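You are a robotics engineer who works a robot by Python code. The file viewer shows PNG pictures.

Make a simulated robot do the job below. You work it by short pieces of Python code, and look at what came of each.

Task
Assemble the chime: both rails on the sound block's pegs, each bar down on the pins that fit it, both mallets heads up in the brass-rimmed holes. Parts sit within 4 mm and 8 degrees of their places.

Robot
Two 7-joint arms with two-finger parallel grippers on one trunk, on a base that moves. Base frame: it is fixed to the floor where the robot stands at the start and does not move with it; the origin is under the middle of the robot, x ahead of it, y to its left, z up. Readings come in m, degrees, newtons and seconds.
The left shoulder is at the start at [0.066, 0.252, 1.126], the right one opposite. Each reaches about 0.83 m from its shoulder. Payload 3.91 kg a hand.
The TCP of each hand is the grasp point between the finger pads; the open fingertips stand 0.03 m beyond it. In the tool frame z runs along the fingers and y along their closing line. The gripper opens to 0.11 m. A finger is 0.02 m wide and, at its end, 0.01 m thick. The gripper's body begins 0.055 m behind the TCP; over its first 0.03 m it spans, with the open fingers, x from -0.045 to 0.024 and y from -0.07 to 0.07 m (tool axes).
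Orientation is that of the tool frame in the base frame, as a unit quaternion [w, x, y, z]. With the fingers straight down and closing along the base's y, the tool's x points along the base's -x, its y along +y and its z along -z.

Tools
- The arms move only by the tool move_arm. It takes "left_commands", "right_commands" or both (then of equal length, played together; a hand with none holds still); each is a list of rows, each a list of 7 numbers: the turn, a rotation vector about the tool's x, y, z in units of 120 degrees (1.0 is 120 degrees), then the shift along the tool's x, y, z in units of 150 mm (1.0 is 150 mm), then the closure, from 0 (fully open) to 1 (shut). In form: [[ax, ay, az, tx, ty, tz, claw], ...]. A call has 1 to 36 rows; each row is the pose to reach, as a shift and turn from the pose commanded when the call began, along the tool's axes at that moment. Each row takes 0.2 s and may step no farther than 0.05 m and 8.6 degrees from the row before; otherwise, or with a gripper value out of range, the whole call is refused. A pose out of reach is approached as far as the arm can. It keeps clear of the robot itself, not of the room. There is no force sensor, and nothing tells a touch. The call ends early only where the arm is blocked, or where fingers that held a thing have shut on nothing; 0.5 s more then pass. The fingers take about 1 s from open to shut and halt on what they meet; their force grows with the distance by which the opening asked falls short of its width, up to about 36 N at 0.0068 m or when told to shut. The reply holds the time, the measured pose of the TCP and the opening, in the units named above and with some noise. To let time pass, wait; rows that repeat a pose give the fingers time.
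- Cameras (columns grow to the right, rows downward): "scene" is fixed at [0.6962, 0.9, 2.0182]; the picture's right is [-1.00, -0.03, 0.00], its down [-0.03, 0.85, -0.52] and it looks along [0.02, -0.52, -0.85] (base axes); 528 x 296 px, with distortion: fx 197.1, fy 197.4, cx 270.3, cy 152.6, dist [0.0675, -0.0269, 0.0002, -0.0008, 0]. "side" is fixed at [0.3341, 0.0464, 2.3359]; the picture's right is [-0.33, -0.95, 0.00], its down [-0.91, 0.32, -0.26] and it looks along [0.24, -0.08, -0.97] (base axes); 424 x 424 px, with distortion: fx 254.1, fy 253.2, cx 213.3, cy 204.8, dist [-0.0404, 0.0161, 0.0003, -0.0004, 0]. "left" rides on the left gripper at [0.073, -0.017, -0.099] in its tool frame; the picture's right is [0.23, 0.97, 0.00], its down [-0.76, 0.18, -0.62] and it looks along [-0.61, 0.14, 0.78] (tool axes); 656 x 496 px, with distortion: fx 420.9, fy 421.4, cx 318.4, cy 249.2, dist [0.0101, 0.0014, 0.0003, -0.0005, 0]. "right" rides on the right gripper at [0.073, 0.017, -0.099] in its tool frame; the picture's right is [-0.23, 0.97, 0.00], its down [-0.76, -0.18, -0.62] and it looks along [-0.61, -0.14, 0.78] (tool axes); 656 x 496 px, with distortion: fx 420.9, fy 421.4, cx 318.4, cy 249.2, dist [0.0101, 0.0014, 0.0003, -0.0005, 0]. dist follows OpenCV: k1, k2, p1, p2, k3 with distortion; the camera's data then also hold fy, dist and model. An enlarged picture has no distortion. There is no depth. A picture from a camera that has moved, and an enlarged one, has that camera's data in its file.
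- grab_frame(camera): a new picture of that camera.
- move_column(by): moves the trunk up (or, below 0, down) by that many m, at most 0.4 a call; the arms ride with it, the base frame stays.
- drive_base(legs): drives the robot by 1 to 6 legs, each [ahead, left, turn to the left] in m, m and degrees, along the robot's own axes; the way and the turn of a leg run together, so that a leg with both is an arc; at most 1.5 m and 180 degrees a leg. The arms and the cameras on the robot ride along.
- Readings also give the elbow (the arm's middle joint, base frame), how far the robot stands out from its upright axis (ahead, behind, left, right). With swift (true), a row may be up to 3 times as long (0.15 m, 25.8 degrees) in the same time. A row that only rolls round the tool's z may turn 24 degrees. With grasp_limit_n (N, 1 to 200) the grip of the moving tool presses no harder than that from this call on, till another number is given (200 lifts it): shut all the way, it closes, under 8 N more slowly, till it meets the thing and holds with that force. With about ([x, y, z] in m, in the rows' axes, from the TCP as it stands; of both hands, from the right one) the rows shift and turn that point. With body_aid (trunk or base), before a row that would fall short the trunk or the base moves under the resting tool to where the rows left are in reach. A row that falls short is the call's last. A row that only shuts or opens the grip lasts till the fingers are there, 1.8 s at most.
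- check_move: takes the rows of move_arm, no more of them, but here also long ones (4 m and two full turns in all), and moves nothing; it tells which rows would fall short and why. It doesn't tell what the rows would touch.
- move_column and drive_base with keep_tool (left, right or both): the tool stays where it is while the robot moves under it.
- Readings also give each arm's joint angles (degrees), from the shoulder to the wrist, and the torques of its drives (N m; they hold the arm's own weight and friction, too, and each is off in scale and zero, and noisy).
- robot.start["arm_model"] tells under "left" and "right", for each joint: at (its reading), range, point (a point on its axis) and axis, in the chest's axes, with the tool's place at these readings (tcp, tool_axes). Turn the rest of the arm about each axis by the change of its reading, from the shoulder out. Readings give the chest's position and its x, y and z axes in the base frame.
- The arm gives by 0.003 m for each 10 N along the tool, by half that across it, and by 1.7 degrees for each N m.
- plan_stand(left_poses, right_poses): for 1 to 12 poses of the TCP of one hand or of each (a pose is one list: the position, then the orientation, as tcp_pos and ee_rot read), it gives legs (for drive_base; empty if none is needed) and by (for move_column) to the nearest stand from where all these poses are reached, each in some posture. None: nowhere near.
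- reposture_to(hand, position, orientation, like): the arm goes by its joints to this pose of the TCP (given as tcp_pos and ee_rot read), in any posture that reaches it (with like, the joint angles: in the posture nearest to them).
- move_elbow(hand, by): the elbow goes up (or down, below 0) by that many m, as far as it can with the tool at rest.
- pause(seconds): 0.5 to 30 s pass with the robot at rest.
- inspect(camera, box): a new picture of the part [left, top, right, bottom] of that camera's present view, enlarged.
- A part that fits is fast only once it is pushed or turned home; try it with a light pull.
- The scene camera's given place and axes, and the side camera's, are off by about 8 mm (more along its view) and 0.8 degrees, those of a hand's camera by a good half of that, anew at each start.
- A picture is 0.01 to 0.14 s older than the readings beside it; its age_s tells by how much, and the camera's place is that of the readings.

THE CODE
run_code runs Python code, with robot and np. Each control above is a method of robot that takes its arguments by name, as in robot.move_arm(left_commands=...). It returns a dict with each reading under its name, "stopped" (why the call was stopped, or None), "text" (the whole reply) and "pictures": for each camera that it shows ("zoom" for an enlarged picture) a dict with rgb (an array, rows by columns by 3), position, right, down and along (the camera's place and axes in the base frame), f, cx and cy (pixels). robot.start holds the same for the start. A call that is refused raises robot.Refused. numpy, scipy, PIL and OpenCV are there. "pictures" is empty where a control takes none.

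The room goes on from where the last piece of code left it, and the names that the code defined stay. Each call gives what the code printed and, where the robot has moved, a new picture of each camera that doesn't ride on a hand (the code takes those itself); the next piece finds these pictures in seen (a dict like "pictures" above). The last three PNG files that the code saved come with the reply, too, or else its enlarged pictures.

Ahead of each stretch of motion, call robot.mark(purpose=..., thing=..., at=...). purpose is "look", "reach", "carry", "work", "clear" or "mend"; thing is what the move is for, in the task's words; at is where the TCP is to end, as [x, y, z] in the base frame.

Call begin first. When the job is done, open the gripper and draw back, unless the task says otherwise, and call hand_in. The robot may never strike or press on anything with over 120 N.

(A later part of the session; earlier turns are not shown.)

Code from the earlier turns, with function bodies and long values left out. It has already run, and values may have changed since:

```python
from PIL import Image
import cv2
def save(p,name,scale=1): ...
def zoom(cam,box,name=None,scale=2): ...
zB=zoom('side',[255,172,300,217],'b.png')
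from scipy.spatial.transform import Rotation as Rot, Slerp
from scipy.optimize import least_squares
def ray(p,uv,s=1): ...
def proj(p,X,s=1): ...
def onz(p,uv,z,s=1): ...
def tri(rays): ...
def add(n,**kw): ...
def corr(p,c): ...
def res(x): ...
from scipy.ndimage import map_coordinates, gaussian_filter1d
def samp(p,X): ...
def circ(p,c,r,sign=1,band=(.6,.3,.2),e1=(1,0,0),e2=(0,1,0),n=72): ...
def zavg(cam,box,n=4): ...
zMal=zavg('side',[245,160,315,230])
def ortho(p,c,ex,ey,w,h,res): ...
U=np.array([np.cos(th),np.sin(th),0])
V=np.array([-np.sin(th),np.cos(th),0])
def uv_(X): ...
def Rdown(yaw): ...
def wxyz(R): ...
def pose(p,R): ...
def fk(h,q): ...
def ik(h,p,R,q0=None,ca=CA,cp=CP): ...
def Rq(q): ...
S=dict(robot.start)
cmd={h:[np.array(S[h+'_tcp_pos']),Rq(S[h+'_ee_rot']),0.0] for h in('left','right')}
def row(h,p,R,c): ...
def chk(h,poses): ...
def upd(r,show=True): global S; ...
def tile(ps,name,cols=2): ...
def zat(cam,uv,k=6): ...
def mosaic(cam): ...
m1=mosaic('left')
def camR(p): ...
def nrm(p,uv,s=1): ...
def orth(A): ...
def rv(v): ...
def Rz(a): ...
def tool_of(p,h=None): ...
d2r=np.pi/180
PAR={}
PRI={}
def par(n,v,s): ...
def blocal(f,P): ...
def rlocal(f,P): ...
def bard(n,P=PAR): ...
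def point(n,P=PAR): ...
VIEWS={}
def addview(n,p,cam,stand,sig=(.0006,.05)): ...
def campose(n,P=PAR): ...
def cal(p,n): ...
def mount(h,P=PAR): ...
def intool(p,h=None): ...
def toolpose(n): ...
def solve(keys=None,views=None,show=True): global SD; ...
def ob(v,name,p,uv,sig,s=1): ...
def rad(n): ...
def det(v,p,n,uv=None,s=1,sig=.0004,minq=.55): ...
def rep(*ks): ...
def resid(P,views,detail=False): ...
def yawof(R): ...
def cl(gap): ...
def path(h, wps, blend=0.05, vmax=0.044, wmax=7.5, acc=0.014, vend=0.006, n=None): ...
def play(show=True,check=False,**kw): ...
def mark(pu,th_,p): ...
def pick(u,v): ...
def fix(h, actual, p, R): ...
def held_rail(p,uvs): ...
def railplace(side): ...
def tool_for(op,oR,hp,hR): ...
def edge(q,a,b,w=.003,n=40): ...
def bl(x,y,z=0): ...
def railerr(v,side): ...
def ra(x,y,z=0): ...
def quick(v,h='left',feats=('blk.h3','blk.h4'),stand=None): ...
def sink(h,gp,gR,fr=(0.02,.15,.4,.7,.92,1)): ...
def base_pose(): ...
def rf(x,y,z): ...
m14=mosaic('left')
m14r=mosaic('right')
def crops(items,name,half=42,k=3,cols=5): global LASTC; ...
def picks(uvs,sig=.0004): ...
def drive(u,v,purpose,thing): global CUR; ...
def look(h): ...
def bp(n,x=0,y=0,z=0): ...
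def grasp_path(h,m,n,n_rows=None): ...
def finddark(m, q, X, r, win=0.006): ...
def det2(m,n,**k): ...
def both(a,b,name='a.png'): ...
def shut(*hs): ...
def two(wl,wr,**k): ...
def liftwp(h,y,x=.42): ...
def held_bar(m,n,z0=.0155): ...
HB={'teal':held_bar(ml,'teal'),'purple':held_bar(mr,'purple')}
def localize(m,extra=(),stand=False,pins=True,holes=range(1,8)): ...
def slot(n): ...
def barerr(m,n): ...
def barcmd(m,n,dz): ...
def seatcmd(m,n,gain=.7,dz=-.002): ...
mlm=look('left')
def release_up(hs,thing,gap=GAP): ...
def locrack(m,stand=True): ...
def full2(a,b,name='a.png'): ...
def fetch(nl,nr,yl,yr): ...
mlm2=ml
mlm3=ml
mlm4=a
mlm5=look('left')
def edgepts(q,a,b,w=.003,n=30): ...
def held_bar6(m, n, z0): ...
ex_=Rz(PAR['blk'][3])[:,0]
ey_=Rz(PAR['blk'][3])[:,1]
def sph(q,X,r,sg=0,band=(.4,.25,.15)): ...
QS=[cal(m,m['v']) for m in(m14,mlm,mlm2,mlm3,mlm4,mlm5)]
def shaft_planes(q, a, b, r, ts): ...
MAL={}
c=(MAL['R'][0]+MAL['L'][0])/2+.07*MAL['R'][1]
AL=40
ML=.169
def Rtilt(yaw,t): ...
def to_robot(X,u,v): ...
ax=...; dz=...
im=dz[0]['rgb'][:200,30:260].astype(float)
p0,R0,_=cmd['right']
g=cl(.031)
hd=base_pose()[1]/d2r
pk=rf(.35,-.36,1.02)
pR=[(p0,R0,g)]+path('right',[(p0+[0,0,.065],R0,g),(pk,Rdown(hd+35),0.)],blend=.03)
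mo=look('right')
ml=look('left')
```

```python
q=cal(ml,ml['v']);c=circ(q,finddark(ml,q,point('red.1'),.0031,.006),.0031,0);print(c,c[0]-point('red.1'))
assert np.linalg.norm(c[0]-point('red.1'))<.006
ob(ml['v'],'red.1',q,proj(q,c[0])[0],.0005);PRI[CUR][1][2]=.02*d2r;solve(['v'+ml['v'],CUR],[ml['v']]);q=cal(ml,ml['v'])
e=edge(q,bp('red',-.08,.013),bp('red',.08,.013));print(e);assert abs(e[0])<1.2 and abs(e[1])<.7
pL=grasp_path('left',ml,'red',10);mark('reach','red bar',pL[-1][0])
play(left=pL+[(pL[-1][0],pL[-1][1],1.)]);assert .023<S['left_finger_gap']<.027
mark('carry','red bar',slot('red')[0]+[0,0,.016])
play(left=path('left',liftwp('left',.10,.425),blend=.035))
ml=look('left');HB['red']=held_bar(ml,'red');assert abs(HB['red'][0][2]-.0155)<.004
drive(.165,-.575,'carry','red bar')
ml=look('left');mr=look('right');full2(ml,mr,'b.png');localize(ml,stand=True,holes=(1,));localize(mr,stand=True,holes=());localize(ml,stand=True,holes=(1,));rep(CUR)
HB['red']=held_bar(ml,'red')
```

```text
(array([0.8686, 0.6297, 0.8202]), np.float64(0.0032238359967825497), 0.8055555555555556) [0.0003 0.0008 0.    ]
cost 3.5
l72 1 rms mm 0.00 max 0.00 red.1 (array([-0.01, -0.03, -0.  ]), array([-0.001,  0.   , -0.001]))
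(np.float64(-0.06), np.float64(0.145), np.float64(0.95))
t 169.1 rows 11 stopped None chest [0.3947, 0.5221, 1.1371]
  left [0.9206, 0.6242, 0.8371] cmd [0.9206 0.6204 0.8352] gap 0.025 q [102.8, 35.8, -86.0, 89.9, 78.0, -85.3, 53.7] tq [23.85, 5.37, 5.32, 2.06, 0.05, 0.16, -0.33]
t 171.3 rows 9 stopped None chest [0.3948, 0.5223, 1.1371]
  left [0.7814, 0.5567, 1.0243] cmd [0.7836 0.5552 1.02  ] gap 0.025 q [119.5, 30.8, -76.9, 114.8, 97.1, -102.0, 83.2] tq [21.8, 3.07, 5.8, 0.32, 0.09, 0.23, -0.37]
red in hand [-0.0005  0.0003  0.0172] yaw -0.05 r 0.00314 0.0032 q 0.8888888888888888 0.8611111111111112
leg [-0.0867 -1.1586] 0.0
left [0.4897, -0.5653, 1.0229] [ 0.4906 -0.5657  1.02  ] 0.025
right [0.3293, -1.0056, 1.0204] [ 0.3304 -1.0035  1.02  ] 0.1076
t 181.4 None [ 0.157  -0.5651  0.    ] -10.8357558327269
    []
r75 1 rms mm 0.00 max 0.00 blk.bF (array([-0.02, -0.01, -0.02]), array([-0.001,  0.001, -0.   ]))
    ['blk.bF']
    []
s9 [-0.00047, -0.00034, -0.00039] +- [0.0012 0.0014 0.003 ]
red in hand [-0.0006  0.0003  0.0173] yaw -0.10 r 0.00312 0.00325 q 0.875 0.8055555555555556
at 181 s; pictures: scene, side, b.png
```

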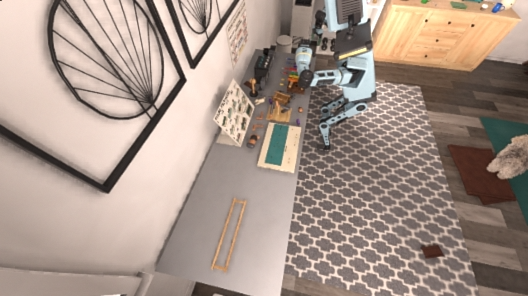

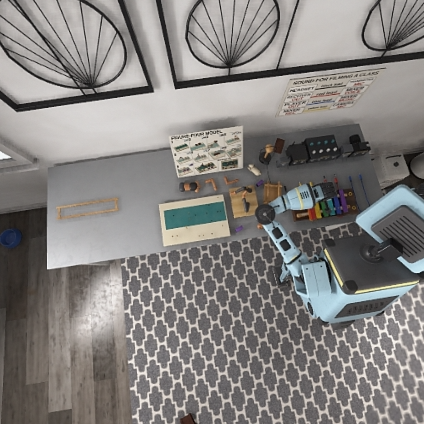

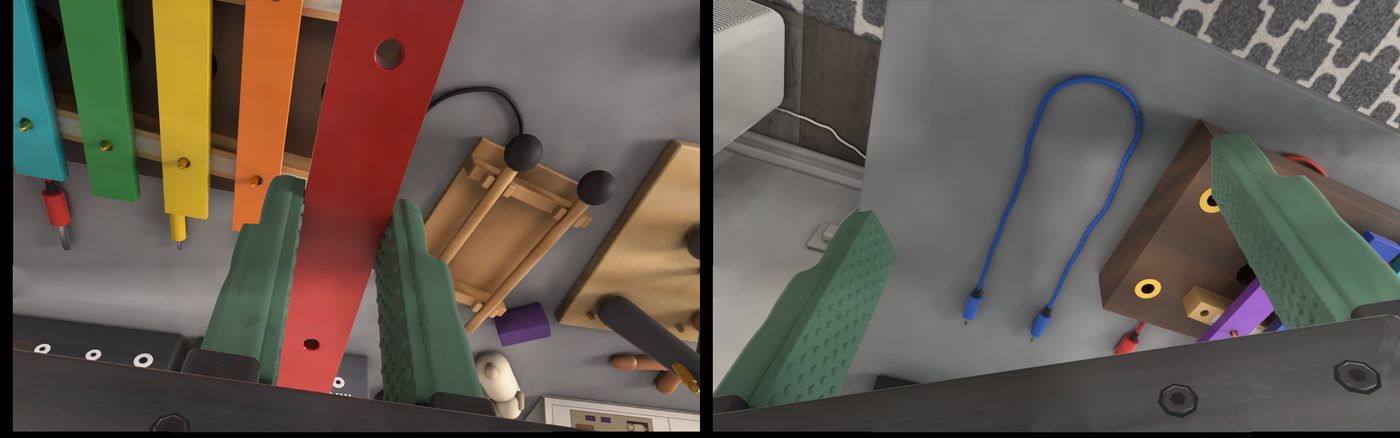

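```python
for n in'RL': par('hd'+n,MAL[n][0],.0002)
def heads(m,which='RL'):
    q=cal(m,m['v'])
    for n in which:
        f=sph(q,PAR['hd'+n],.0126)
        if f and f[2]>.7 and abs(f[1]-.0126)<.0005: ob(m['v'],'hd'+n,q,proj(q,f[0][0]+f[0][1])[0],.0005)
    if VIEWS[m['v']]['obs']: solve(['v'+m['v']],[m['v']],show=False)
heads(ml);localize(ml,stand=True,holes=());localize(ml,stand=True,holes=());rep(CUR)
assert len(VIEWS[ml['v']]['obs'])>=4
gp,gR=barcmd(ml,'red',.0195)
mark('carry','red bar',gp-[0,0,.02])
r=play(left=path('left',[(gp+[0,0,.04],gR,1),(gp,gR,1)],n=7))
ml=look('left');heads(ml);localize(ml,holes=());localize(ml,holes=());HB['red']=held_bar(ml,'red');E=barerr(ml,'red');save(ml,'a.png',.5)
crops([(ml['v'],ml,n) for n in('rF.p2','rF.p3','rN.p2','rN.p3','rN.L')],'b.png')
```

```text
l74 5 rms mm 0.06 max 0.09 hdR (array([ 1.07, -0.68,  0.21]), array([-0.043, -0.021,  0.025]))
    ['hdR', 'hdL', 'rF.p2', 'rF.p3', 'rF.p4']
l74 6 rms mm 0.06 max 0.09 hdR (array([ 1.05, -0.66,  0.22]), array([-0.045, -0.021,  0.024]))
    ['hdR', 'hdL', 'rF.p2', 'rF.p3', 'rF.p4', 'rF.p5']
s9 [-4e-05, 0.00013, -0.00156] +- [0.0003 0.0004 0.001 ]
t 183.3 rows 7 stopped None chest [0.102, -0.5945, 1.1385]
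  left [0.5031, -0.5697, 0.9131] cmd [ 0.5026 -0.5693  0.9103] gap 0.025 q [109.2, 31.2, -84.9, 113.4, 83.8, -93.5, 80.6] tq [21.77, 3.93, 5.76, 1.72, 0.11, 0.31, -0.41]
l76 4 rms mm 0.34 max 0.49 rN.p2 (array([-0.61,  0.81,  0.3 ]), array([-0.022, -0.05 ,  0.006]))
    ['hdR', 'rF.p2', 'rF.p3', 'rN.p2']
l76 5 rms mm 0.40 max 0.54 hdR (array([-1.14,  0.8 ,  0.17]), array([-0.044, -0.148,  0.045]))
    ['hdR', 'rF.p2', 'rF.p3', 'rN.p2', 'rN.p1']
red in hand [-0.0005  0.0003  0.0172] yaw -0.05 r 0.00312 0.0032 q 0.8611111111111112 0.8333333333333334
red hole bottom - pin tip mm: far [-0.32 -0.24  3.92] near [ 0.48 -0.36  3.79]
at 183 s; pictures: scene, side, a.png, b.png
```

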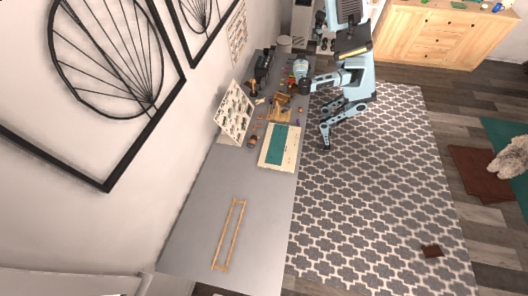

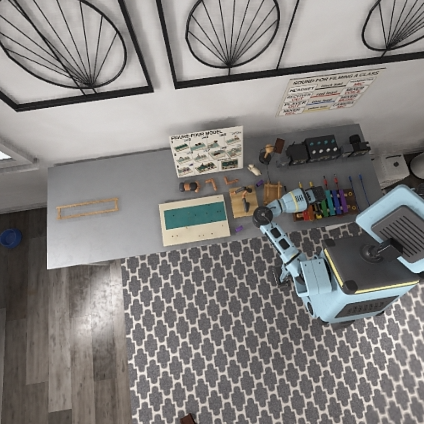

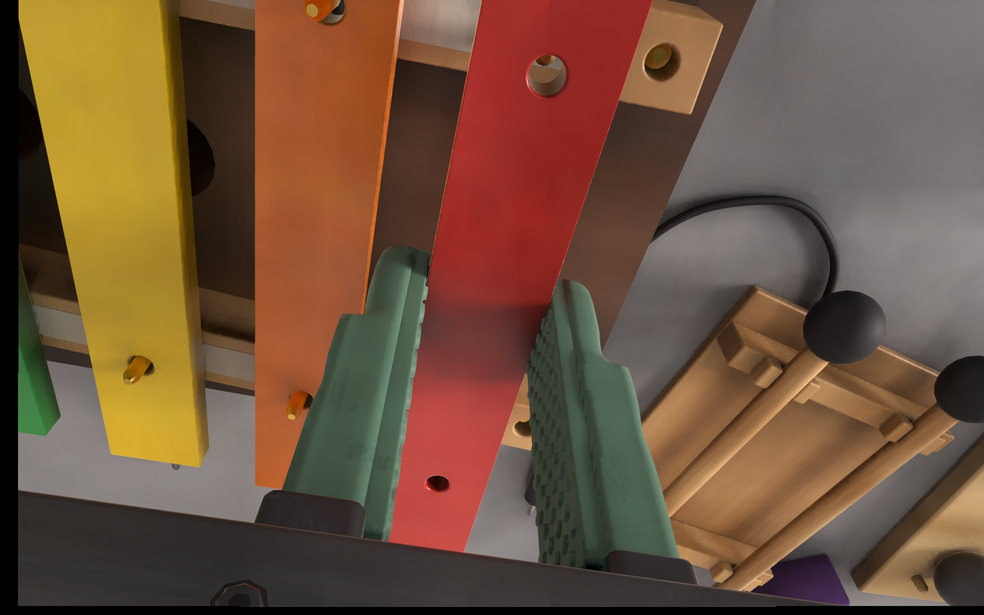

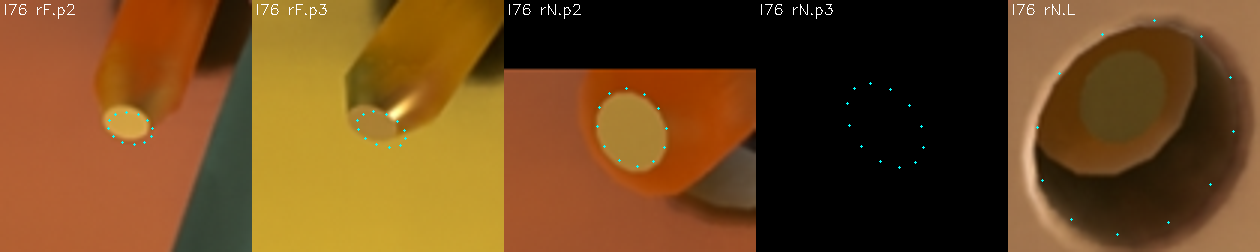

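```python
p0,R0,_=cmd['left'];t0=S['left_joint torques'][0]
mark('work','red bar onto its pins',p0-[0,0,.02])
r=play(left=sink('left',p0-[0,0,.009],R0,fr=(.3,.7,1)))
ml=look('left');heads(ml);localize(ml,holes=());E=barerr(ml,'red')
if t0-S['left_joint torques'][0]<2.2 and E[:,2].max()<-2.8:
    r=play(left=sink('left',cmd['left'][0]-[0,0,.0162+E[:,2].mean()/1000+.0015],R0,fr=(.4,.8,1)))
    ml=look('left');heads(ml);localize(ml,holes=());E=barerr(ml,'red')
save(ml,'a.png',.5)
```

```text
t 184.3 rows 3 stopped None chest [0.1021, -0.5945, 1.1385]
  left [0.5026, -0.5695, 0.9047] cmd [ 0.5026 -0.5693  0.9013] gap 0.025 q [108.3, 31.1, -85.5, 113.1, 82.7, -92.8, 80.4] tq [21.7, 4.24, 5.77, 1.78, 0.0, 0.26, -0.41]
l77 2 rms mm 0.10 max 0.12 hdR (array([-0.5 , -0.11,  0.12]), array([-0.052,  0.025,  0.058]))
    ['hdR', 'rF.p2']
red hole bottom - pin tip mm: far [ 0.84 -0.66 -5.96] near [ 1.64 -0.79 -5.87]
t 185.2 rows 3 stopped None chest [0.1021, -0.5944, 1.1385]
  left [0.5042, -0.5696, 0.8943] cmd [ 0.5026 -0.5693  0.8895] gap 0.025 q [107.2, 31.2, -86.1, 112.9, 81.4, -92.1, 80.2] tq [22.3, 4.27, 5.65, 2.01, -0.03, 0.29, -0.33]
l78 5 rms mm 0.29 max 0.42 rF.p2 (array([-2.33,  0.67, -0.04]), array([-0.142, -0.092,  0.023]))
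    ['hdR', 'rF.p1', 'rF.p2', 'rN.p1', 'rN.p2']
red hole bottom - pin tip mm: far [ -0.08  -0.37 -16.01] near [  0.71  -0.4  -16.26]
at 185 s; pictures: scene, side, a.png
```

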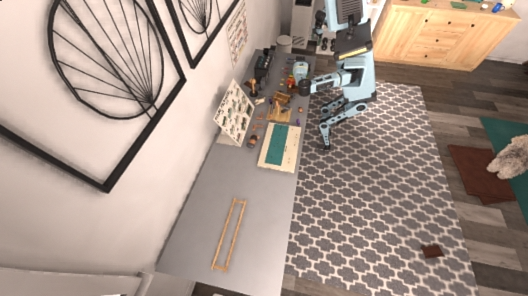

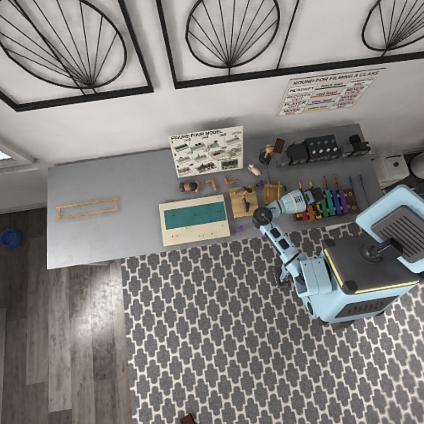

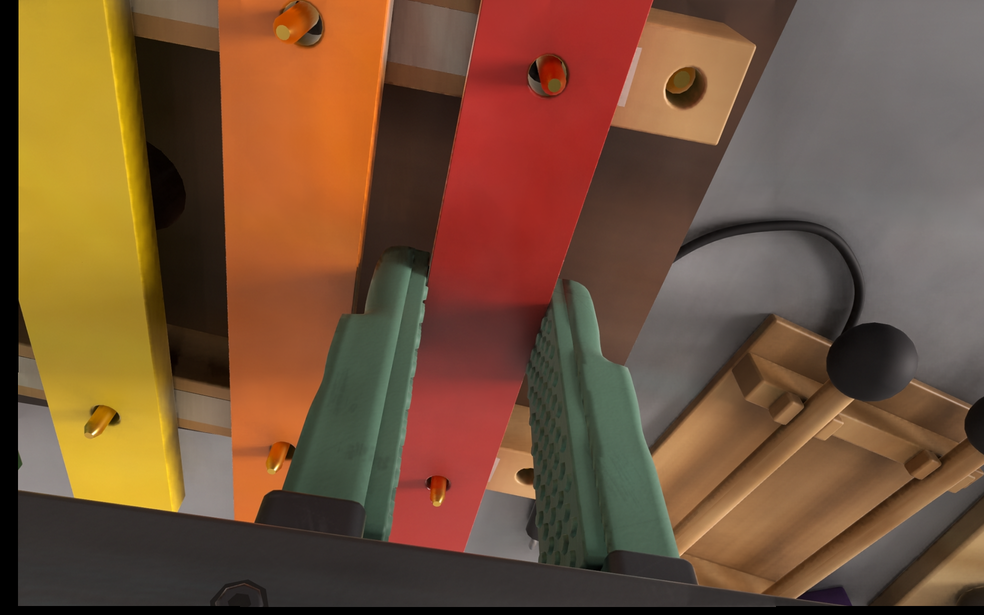

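```python
print('cradle plate',tri([ray(QS[0],(1165,221),2/3),ray(QS[5],(597,184),2/3)]),tri([ray(QS[0],(921,497),2/3),ray(cal(zB,'side'),(498,231),2)]))
GS=.07;GZ=.016
def mgrasp(n):
    Hd,ax=MAL[n];R=Rtilt(np.degrees(np.arctan2(ax[1],ax[0])),AL);return Hd+GS*ax-R.apply([0,0,GZ]),R
tp,tR=mgrasp('R');gp,gR=fix('left',toolpose(ml['v']),tp,tR)
p0,R0,_=cmd['left'];g=cl(.031)
mark('clear','red bar',p0+[0,0,.06])
r=play(left=[(p0,R0,g)])
mark('reach','first mallet',gp)
r=play(left=path('left',[(p0+[0,0,.06],R0,g),(np.r_[gp[:2],.945],gR,g),(gp+[0,0,.045],gR,g)],blend=.03))
ml=look('left');heads(ml);localize(ml,holes=());save(ml,'a.png',2/3)
tp_,tR_=toolpose(ml['v']);print(tp_-tp,(Rot.from_matrix(tR_)*tR.inv()).as_rotvec()/d2r,S['left_elbow'])
z_=zoom('scene',[255,60,335,125],'b.png')
```

```text
cradle plate (array([ 0.5473, -0.4679,  0.8045]), [2.1729343001221665e-05, 2.172934300134937e-05]) (array([ 0.6818, -0.528 ,  0.8078]), [0.0004920876358795442, 0.0004920876358797387])
t 186.0 rows 1 stopped None chest [0.1021, -0.5944, 1.1385]
  left [0.5043, -0.5695, 0.8943] cmd [ 0.5026 -0.5693  0.8895] gap 0.0313 q [107.2, 31.2, -86.1, 112.9, 81.4, -92.1, 80.2] tq [21.85, 3.18, 5.72, 1.73, 0.02, 0.26, -0.36]
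t 188.8 rows 12 stopped None chest [0.1023, -0.5945, 1.1376]
  left [0.6025, -0.4689, 0.8861] cmd [ 0.6023 -0.4677  0.8816] gap 0.0313 q [99.9, 58.2, -88.3, 125.8, 39.1, -63.7, 64.9] tq [17.67, 5.92, 5.44, 2.5, -0.3, 0.41, -0.34]
    []
[ 0.0011 -0.0019  0.0445] [-0.1798  0.2676 -0.0278] [0.4035, -0.1277, 1.0657]
at 189 s; pictures: scene, side, a.png, b.png
```

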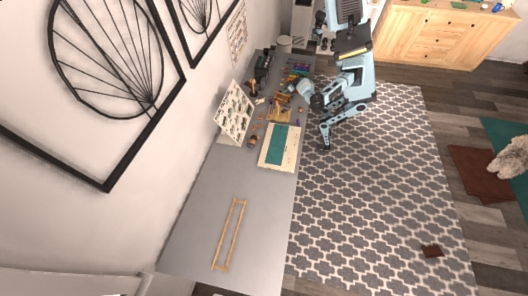

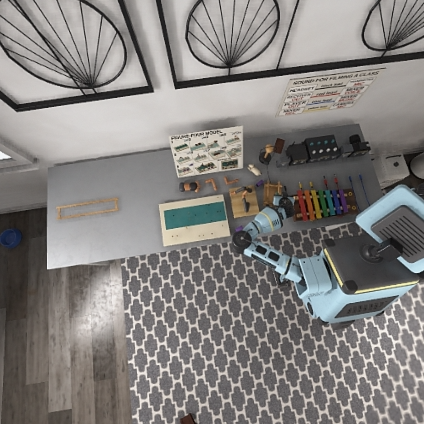

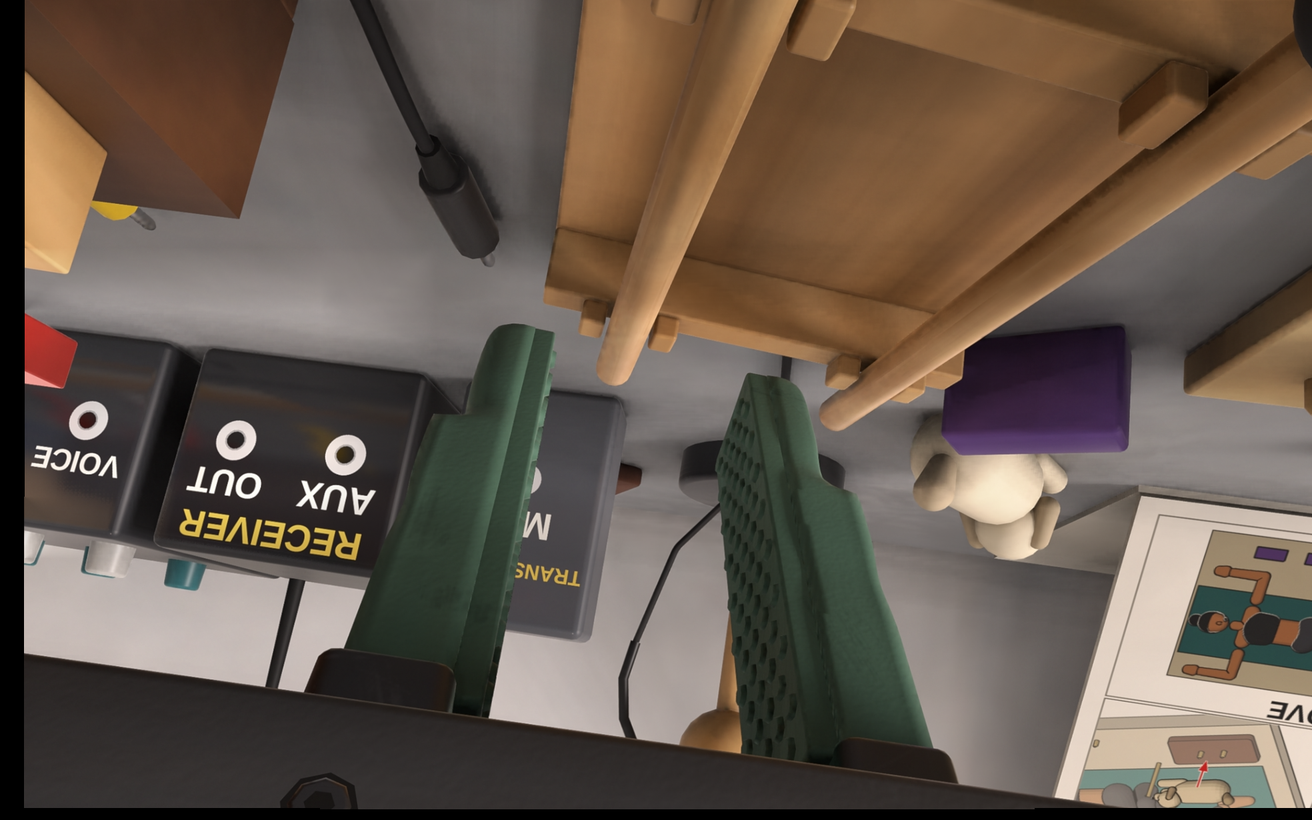

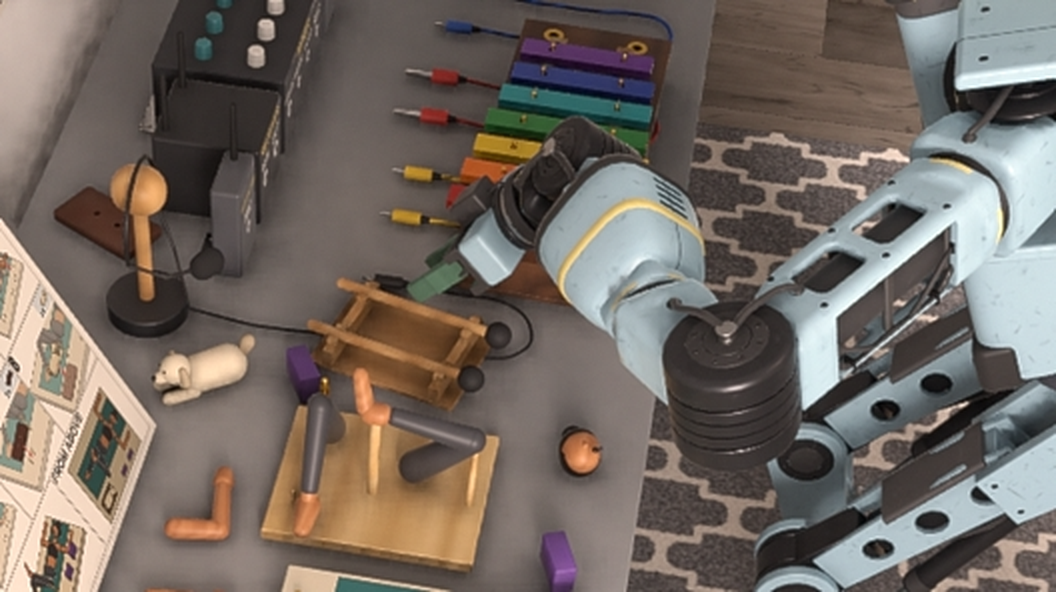

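```python
def shaftfix(m,which):
    q=cal(m,m['v']);sh=np.zeros(3)
    for it in range(3):
        data=[]
        for n in which:
            Hd,ax=MAL[n];rs=shaft_planes(q,Hd+sh,Hd+sh+ax,.005,np.linspace(.04,.16,41));O=np.array([x[0] for x in rs]);D=np.array([x[1] for x in rs]);N=np.cross(D,ax);N/=np.linalg.norm(N,axis=1)[:,None];data.append((O-Hd,N))
        s=least_squares(lambda x:np.r_[np.concatenate([(abs(((O-x)*N).sum(1))-.00497)/2e-4 for O,N in data]),x/.0015],sh,loss='cauchy',x_scale=1e-3);sh=s.x
    print('shift',sh,(abs(s.fun)<1).mean(),len(s.fun));return sh
sh=shaftfix(ml,'RL');assert np.linalg.norm(sh)<.004
gp,gR=fix('left',toolpose(ml['v']),tp+sh,tR)
r=play(left=sink('left',gp,gR,fr=(.15,.45,.75,.93,1))+[(gp,gR,1.)])
ml=look('left');save(ml,'a.png',2/3)
z_=zoom('scene',[255,60,335,125],'b.png')
```

```text
shift [-0.0003 -0.001  -0.0002] 0.891566265060241 166
t 190.6 rows 6 stopped None chest [0.1022, -0.5945, 1.1377]
  left [0.6011, -0.4679, 0.8402] cmd [ 0.6009 -0.4668  0.837 ] gap 0.0084 q [94.1, 56.9, -89.7, 122.9, 31.5, -60.8, 66.9] tq [16.97, 7.22, 5.25, 3.0, -0.33, 0.41, -0.32]
at 191 s; pictures: scene, side, a.png, b.png
```

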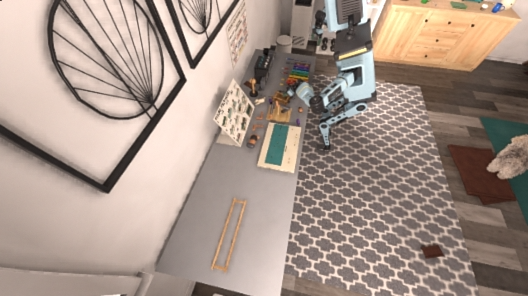

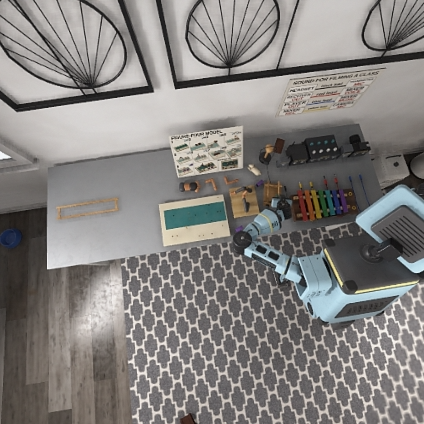

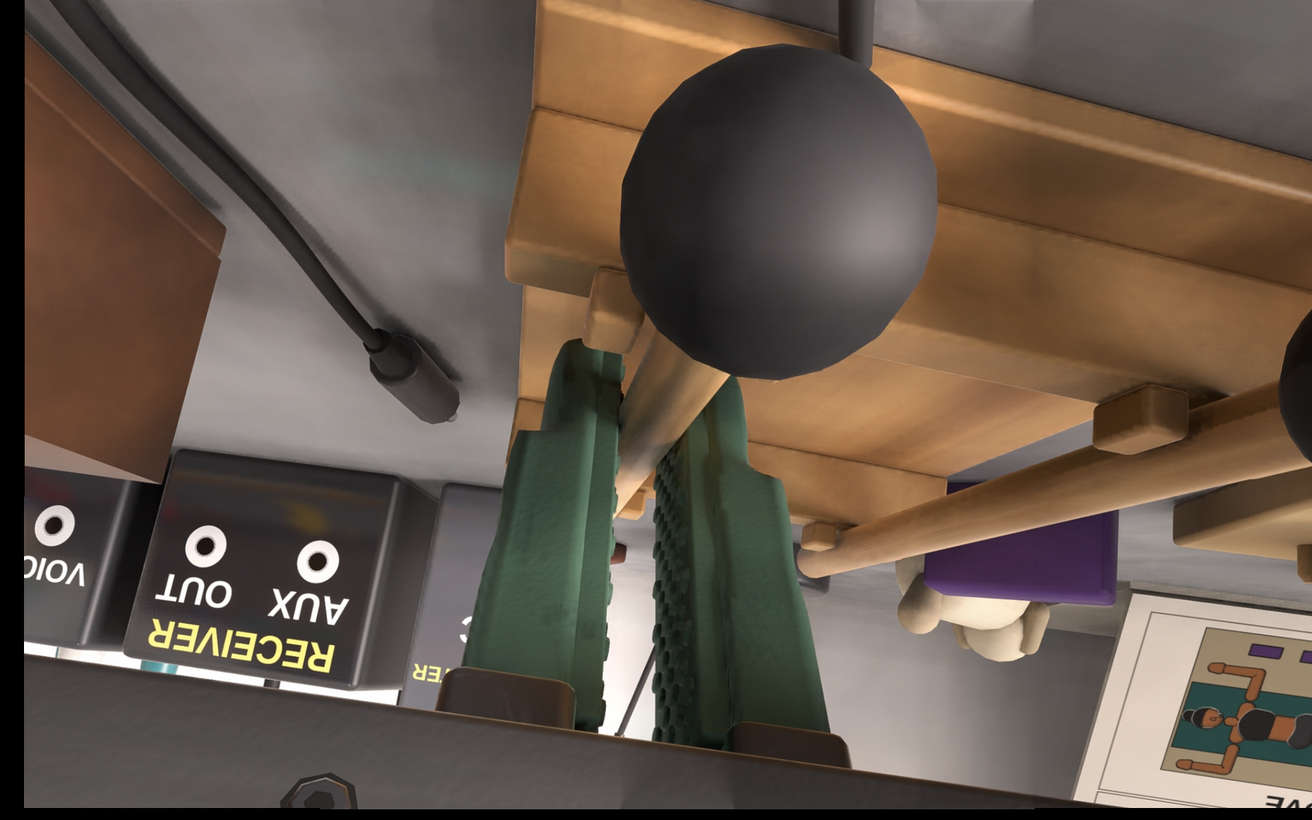

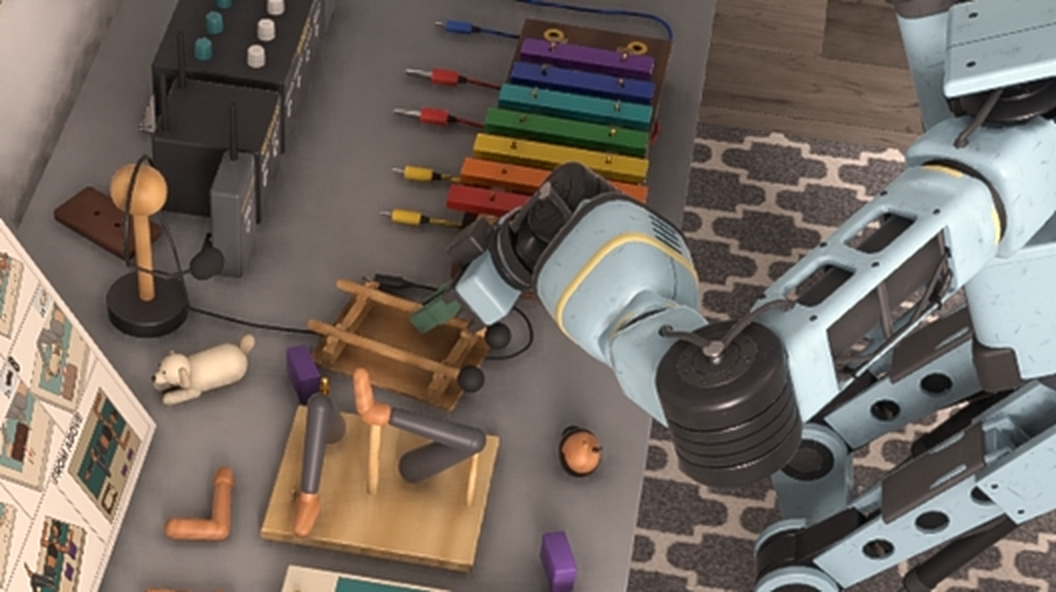

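```python
def held_mallet(m,n=None,prev=None):
    if prev is None:
        tp,tR=toolpose(m['v']);H0,a0=tR.T@(MAL[n][0]-tp),tR.T@MAL[n][1]
    else: H0,a0=prev
    q=intool(m);f=sph(q,H0,.0128,band=(.25,.15,.1));f=sph(q,f[0][0]+f[0][1]*np.linalg.norm(H0-f[0][0]),f[1],band=(.1,.1))
    dist=np.linalg.norm(H0-f[0][0]);dd=.01265/np.sin(np.arctan(f[1]/dist));H=f[0][0]+f[0][1]*dd
    print('head expected',H0,'seen',H,'q',f[2],'axis',a0);return H,a0
HM=held_mallet(ml,'R');HM=(HM[0],HM[1]*[1,0,1]/np.linalg.norm(HM[1]*[1,0,1]));mg=ml
def upright(yaw):
    R=Rtilt(yaw,AL-90);a=R.apply(HM[1]);w=np.cross(a,[0,0,-1]);return Rot.from_rotvec(w/max(np.linalg.norm(w),1e-9)*np.arcsin(np.linalg.norm(w)))*R
def over(b,yaw,z):
    R=upright(yaw);return point('blk.'+b)+[0,0,z]-R.apply(HM[0]+ML*HM[1]),R
ca=np.array(S['chest axes']).T;cpos=np.array(S['chest position'])
for b in('bF','bN'):
    for yw in(45,55,65,75):
        print(b,yw,[ik('left',*over(b,yw,z),[115,0,-85,70,110,-50,140],ca,cpos)[:2] for z in(.05,-.04)])
def carry(b,yw,m):
    gp,gR=fix('left',toolpose(m['v']),*over(b,yw,.007));p0,R0,_=cmd['left'];sl=Slerp([0,1],Rot.concatenate([R0,gR]))
    mid=np.r_[(.62*p0+.38*gp)[:2],1.0]
    ps=path('left',[(p0+[0,0,.06],R0,1),(mid,sl(.45),1),(gp+[0,0,.06],gR,1),(gp,gR,1)],blend=.04)
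    for p,R,c in ps[::2]: print(Rz(PAR['blk'][3]).T@(p+R.apply(HM[0]+ML*HM[1])-PAR['blk'][:3]),Rz(PAR['blk'][3]).T@(p+R.apply([.08,-.017,-.1])-PAR['blk'][:3]))
    return ps
ps=carry('bF',58,ml);play(left=ps+[(ps[-1][0]-[0,0,z],ps[-1][1],1) for z in(.025,.05)],check=True)
```

```text
head expected [ 0.0541 -0.0018 -0.0287] seen [ 0.054   0.0002 -0.029 ] q 0.9722222222222222 axis [-0.7648  0.0007  0.6442]
bF 45 [(array([110., -11., -75.,  51., 119., -76., 113.]), 0.01), (array([101., -12., -77.,  48., 115., -73., 106.]), 0.01)]
bF 55 [(array([109.,  -5., -76.,  64., 114., -66., 127.]), 0.0), (array([100.,  -6., -78.,  61., 109., -63., 121.]), 0.0)]
bF 65 [(array([113.,  -1., -83.,  73., 112., -54., 141.]), 0.0), (array([101.,  -2., -83.,  71., 104., -52., 136.]), 0.0)]
bF 75 [(array([ 125.,    1., -100.,   81.,  120.,  -35.,  153.]), 0.0), (array([ 114.,    1., -101.,   79.,  111.,  -32.,  151.]), 0.01)]
bN 45 [(array([109.,  -3., -79.,  80., 115., -64., 131.]), 0.0), (array([ 98.,  -3., -81.,  77., 108., -62., 125.]), 0.0)]
bN 55 [(array([115.,   1., -87.,  88., 115., -50., 143.]), 0.0), (array([101.,   1., -86.,  86., 104., -50., 139.]), 0.0)]
bN 65 [(array([ 130.,    2., -103.,   95.,  123.,  -30.,  152.]), 0.0), (array([ 79.,  -2., -64.,  93.,  71., -68., 153.]), 0.01)]
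bN 75 [(array([ 146.,   -3., -117.,  101.,  138.,  -11.,  156.]), 0.01), (array([ 66.,  -8., -54.,  99.,  52., -78., 159.]), 0.0)]
[ 0.1808  0.2258 -0.0117] [-0.0521  0.2566  0.0277]
[0.1803 0.2196 0.0364] [-0.0518  0.245   0.0835]
[0.1749 0.1875 0.0486] [-0.0472  0.1888  0.1349]
[0.1646 0.152  0.0589] [-0.037   0.135   0.1847]
[0.15   0.1135 0.0701] [-0.0221  0.0854  0.2324]
[0.1314 0.0633 0.0706] [-0.0041  0.0323  0.264 ]
[0.1097 0.0025 0.0628] [ 0.0157 -0.0233  0.2802]
[ 0.0865 -0.062   0.0588] [ 0.0363 -0.0746  0.2914]
[ 0.0631 -0.1299  0.059 ] [ 0.0563 -0.1221  0.297 ]
[ 0.0442 -0.1888  0.0538] [ 0.0713 -0.1595  0.2887]
[ 0.0426 -0.1941  0.0133] [ 0.0725 -0.1628  0.2476]
24 every row is in reach
at 191 s; pictures: scene, side
```

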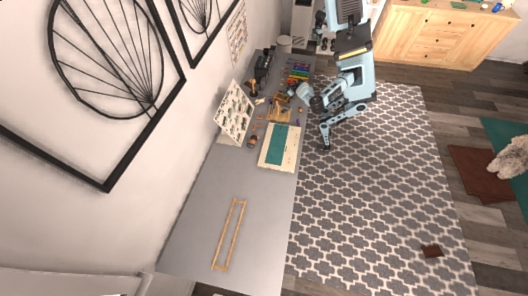

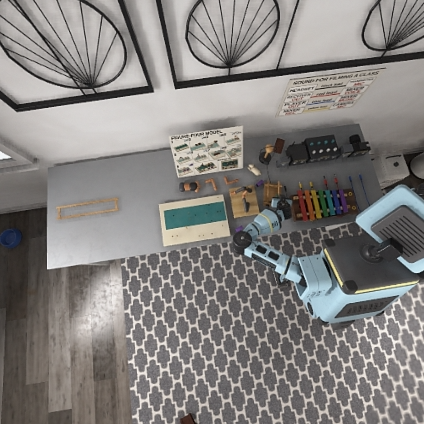

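```python
def carry(b,yw,m):
    gp,gR=fix('left',toolpose(m['v']),*over(b,yw,.007));p0,R0,_=cmd['left'];sl=Slerp([0,1],Rot.concatenate([R0,gR]))
    mid=np.r_[(.62*p0+.38*gp)[:2],1.005]
    ps=path('left',[(p0+[0,0,.07],R0,1),(mid,sl(.45),1),(gp+[0,0,.065],gR,1),(gp,gR,1)],blend=.035)
    T=np.array([Rz(PAR['blk'][3]).T@(p+R.apply(HM[0]+ML*HM[1])-PAR['blk'][:3]) for p,R,c in ps]);k=(abs(T[:,0])<.11)&(T[:,1]>-.172)&(T[:,1]<.18)
    print('lowest tip over chime',T[k,2].min());assert T[k,2].min()>.052
    return ps
ps=carry('bN',52,ml);play(left=ps+[(ps[-1][0]-[0,0,z],ps[-1][1],1) for z in(.025,.05)],check=True)
t=robot.check_move(left_commands=[row('left',*x) for x in ps+[(ps[-1][0]-[0,0,z],ps[-1][1],1) for z in(.025,.05)]])['text'];assert 'every row' in t
mark('carry','first mallet',ps[-1][0]-[0,0,.045])
r=play(left=ps)
ml=look('left');mr=look('right');save(ml,'a.png',2/3);save(mr,'b.png',2/3);held_mallet(ml,prev=HM)
z_=zoom('side',[325,175,375,225],'c.png')
```

```text
lowest tip over chime 0.06321131912426015
23 every row is in reach
t 195.3 rows 21 stopped None chest [0.1008, -0.5938, 1.1386]
  left [0.3964, -0.8613, 0.9597] cmd [ 0.3963 -0.8621  0.9594] gap 0.0083 q [95.7, -1.3, -72.6, 86.1, 96.2, -64.1, 140.8] tq [23.24, -1.23, 5.52, 3.51, 0.27, 0.82, -0.33]
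head expected [ 0.054   0.0002 -0.029 ] seen [ 0.054   0.0004 -0.0291] q 0.9583333333333334 axis [-0.7648  0.      0.6442]
at 195 s; pictures: scene, side, a.png, b.png, c.png
```

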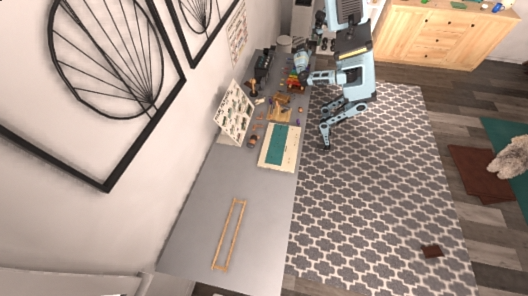

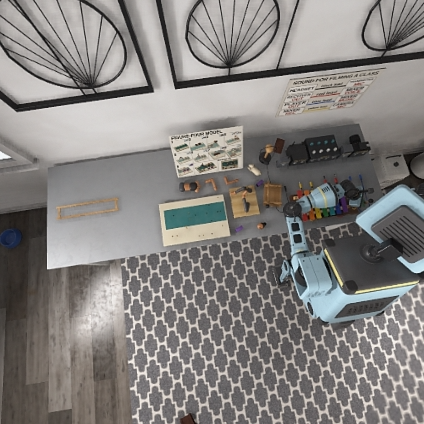

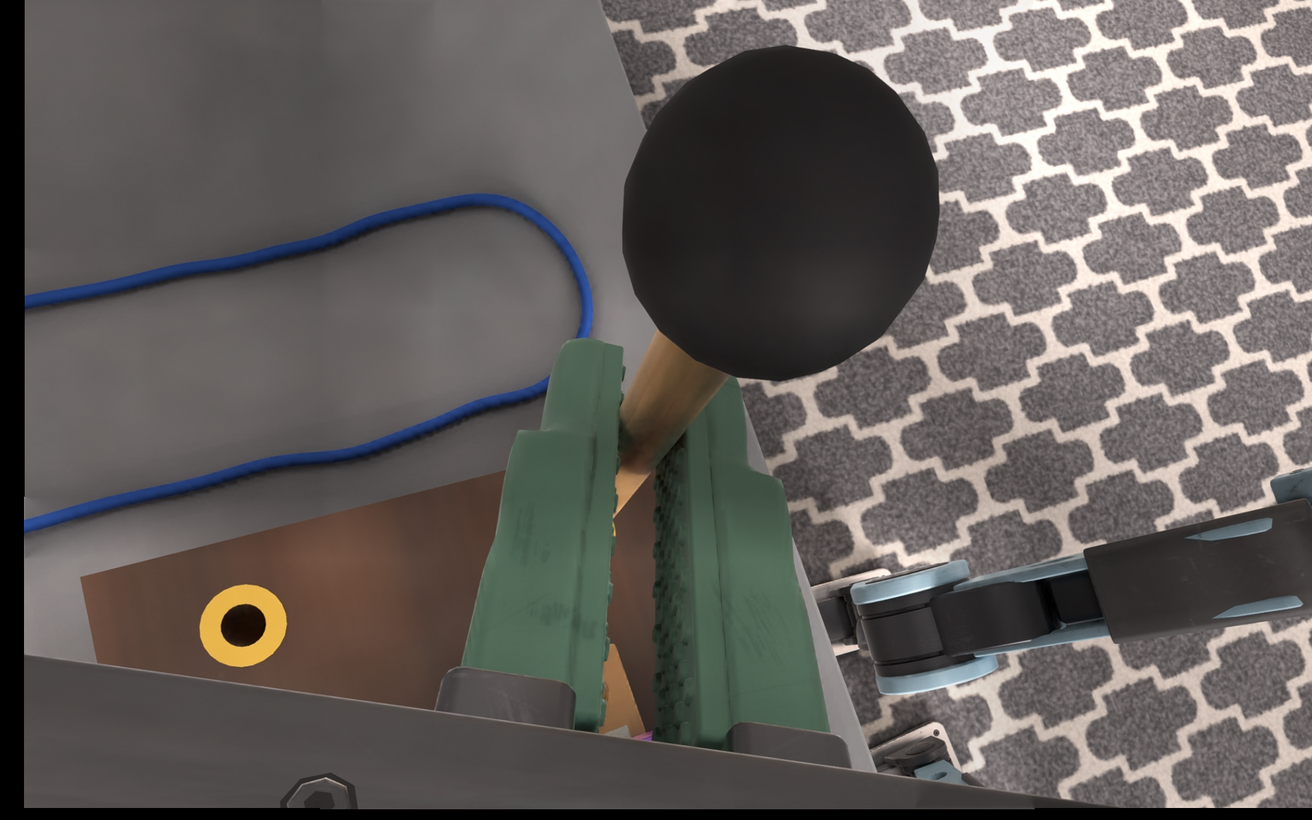

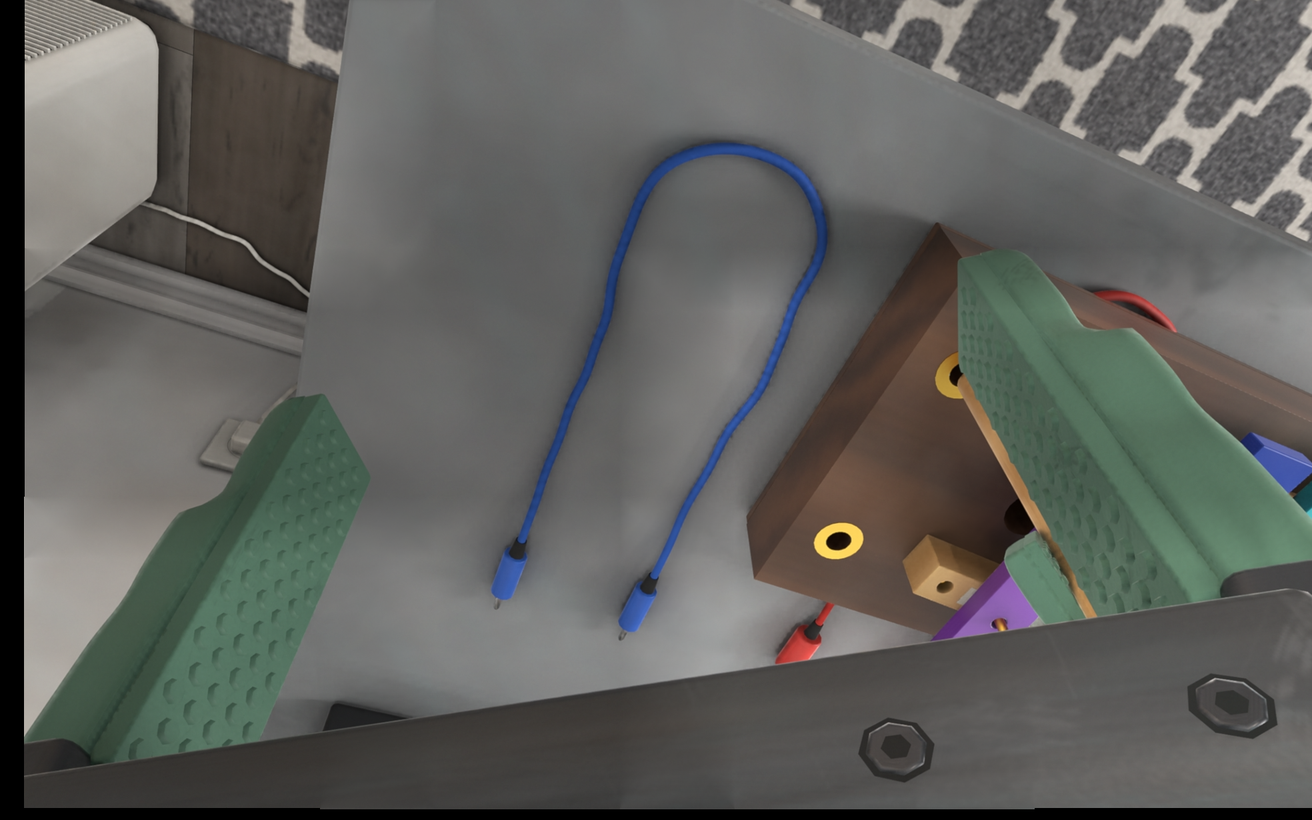

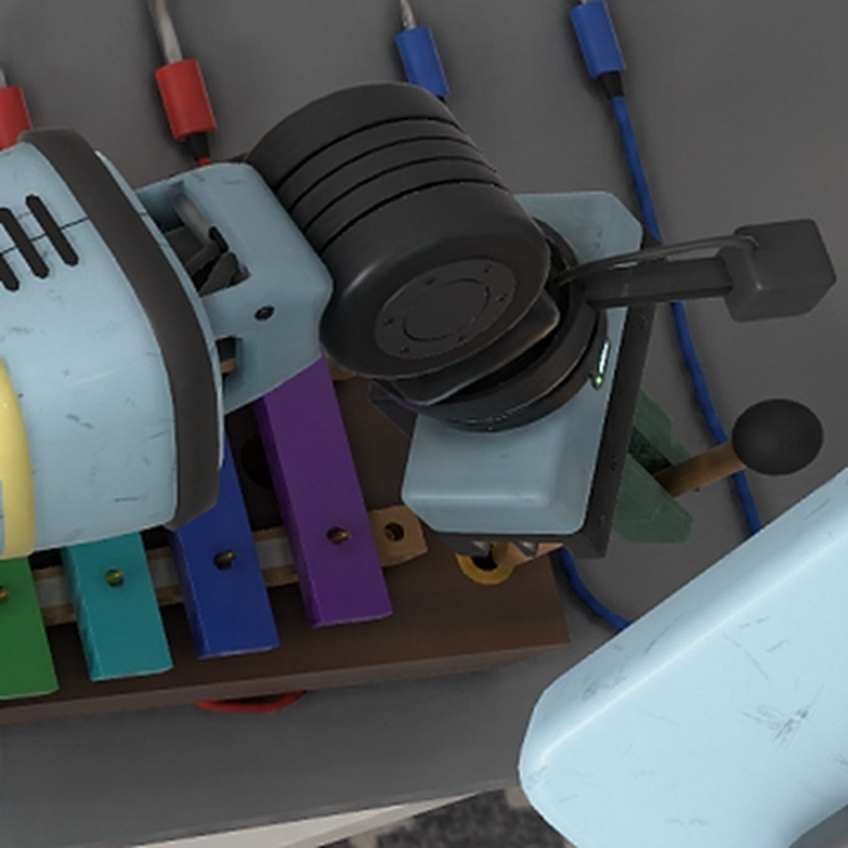

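```python
def locbrass(m,bs=('bF',),minq=.55):
    for b in bs: det(m['v'],m,'blk.'+b,minq=minq)
    solve(['v'+m['v']],[m['v']])
locbrass(ml);locbrass(mr)
def malerr(m,b):
    tp,tR=toolpose(m['v']);T=tp+tR@(HM[0]+ML*HM[1]);a=tR@HM[1];Z=Rz(PAR['blk'][3]).T
    print('tip - hole mm',(Z@(T-point('blk.'+b))*1000).round(2),'lean deg',((Z@a)[:2]/d2r).round(2));return T,a
T,a=malerr(ml,'bN')
def overlay(q,T,a,b,box,k):
    l,t,w,h=box;im=np.array(Image.fromarray(q['rgb'].astype('uint8')).crop((l,t,l+w,t+h)).resize((w*k,h*k),Image.BICUBIC))
    n=np.cross(a,T-q['position']);n/=np.linalg.norm(n);an=np.linspace(0,2*np.pi,24,endpoint=False);C=np.c_[np.cos(an),np.sin(an),0*an]
    P=[T-s*a+sg*.005*n for s in np.arange(.004,.155,.006) for sg in(1,-1)]+list(point('blk.'+b)+.0105*C)+list(T+.0025*C[::2])
    for u,v in (proj(q,np.array(P))-[l,t]+.5)*k-.5: cv2.circle(im,(int(round(u)),int(round(v))),1,(0,255,255),-1)
    return im
tile([overlay(cal(mr,mr['v']),T,a,'bN',(1380,510,300,430),2),overlay(cal(ml,ml['v']),T,a,'bN',(820,450,300,430),2)],'a.png')
```

```text
cost 5.7
l81 1 rms mm 0.02 max 0.02 blk.bF (array([ 0.09, -1.31,  0.19]), array([-0.03 , -0.004, -0.006]))
cost 3.5
r82 1 rms mm 0.01 max 0.01 blk.bF (array([-0.1 ,  0.04, -0.06]), array([0.   , 0.005, 0.003]))
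tip - hole mm [-1.75 -1.37  5.36] lean deg [ 0.14 -0.54]
at 195 s; pictures: a.png
```

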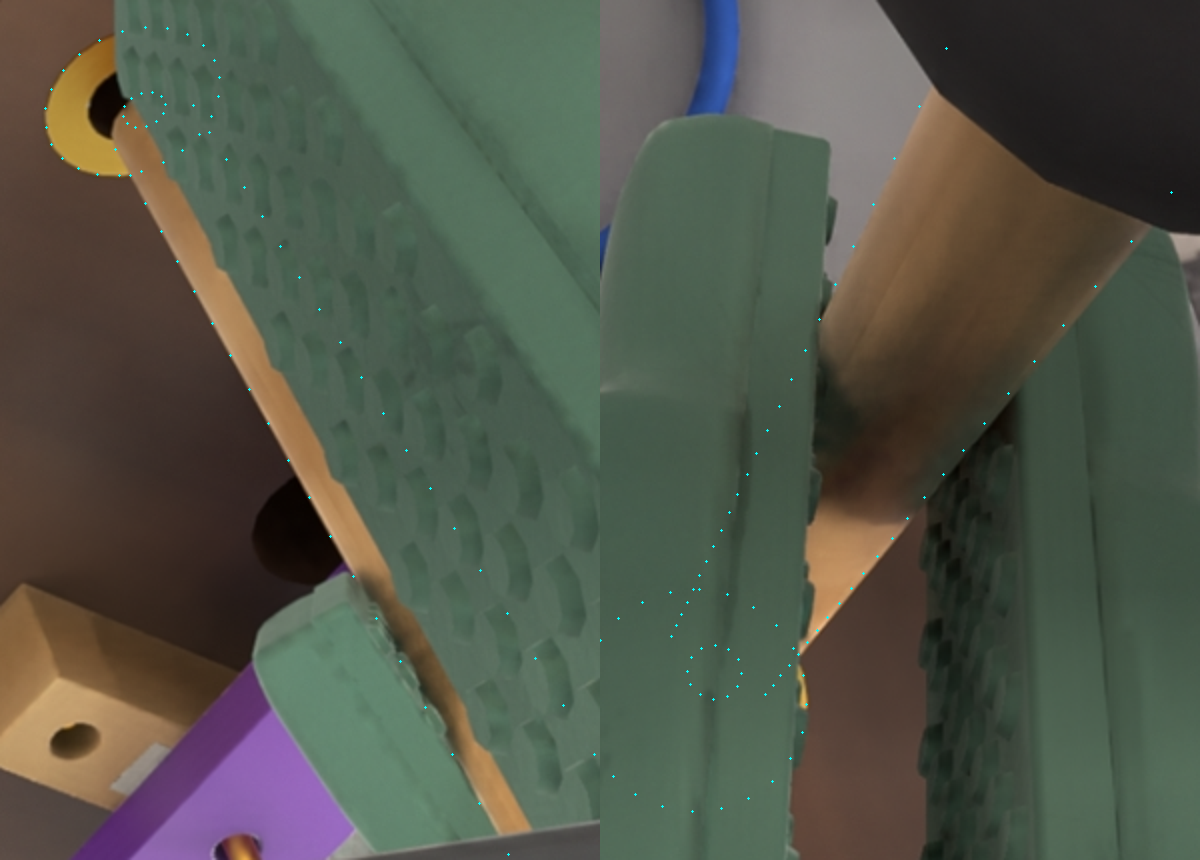

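```python
def malcmd(m,b,z,gain=.75):
    tp,tR=toolpose(m['v']);T=tp+tR@(HM[0]+ML*HM[1]);a=tR@HM[1];dR=Rot.from_rotvec(gain*np.cross(a,[0,0,-1]))
    Tn=point('blk.'+b)+[0,0,z];Tn[:2]=T[:2]+gain*(Tn-T)[:2]
    return fix('left',(tp,tR),Tn+dR.apply(tp-T),dR.as_matrix()@tR)
gp,gR=malcmd(ml,'bN',-.007)
mark('work','first mallet into the near hole',gp-[0,0,.033])
r=play(left=sink('left',gp,gR,fr=(.03,.25,.65,1)))
ml=look('left');mr=look('right');locbrass(ml);locbrass(mr);held_mallet(ml,prev=HM);T,a=malerr(ml,'bN')
tile([overlay(cal(mr,mr['v']),T,a,'bN',(1380,510,300,430),2),overlay(cal(ml,ml['v']),T,a,'bN',(820,450,300,430),2)],'a.png')
q=cal(m1,'l1');tile([np.clip(ortho(qq,point('blk.bF')-[0,0,.04],ex_,ey_,.03,.03,.0001)*4.,0,255) for qq in(q,cal(m14r,'r14'))],'b.png')
```

```text
t 196.4 rows 4 stopped None chest [0.1007, -0.5935, 1.1387]
  left [0.397, -0.8619, 0.9511] cmd [ 0.3979 -0.8621  0.9471] gap 0.0083 q [95.1, -1.6, -73.1, 85.1, 95.8, -64.1, 140.1] tq [21.36, -1.48, 4.32, 3.41, 0.23, 0.84, -0.35]
cost 5.6
l83 1 rms mm 0.02 max 0.02 blk.bF (array([-0.25, -1.26,  0.11]), array([-0.027,  0.006, -0.007]))
cost 5.0
r84 1 rms mm 0.05 max 0.05 blk.bF (array([-0.37, -0.63, -0.6 ]), array([-0.028,  0.028, -0.011]))
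head expected [ 0.054   0.0002 -0.029 ] seen [ 0.054   0.0003 -0.029 ] q 0.9305555555555556 axis [-0.7648  0.      0.6442]
tip - hole mm [-0.6  -0.57 -4.45] lean deg [-0.    0.04]
at 196 s; pictures: scene, side, a.png, b.png
```

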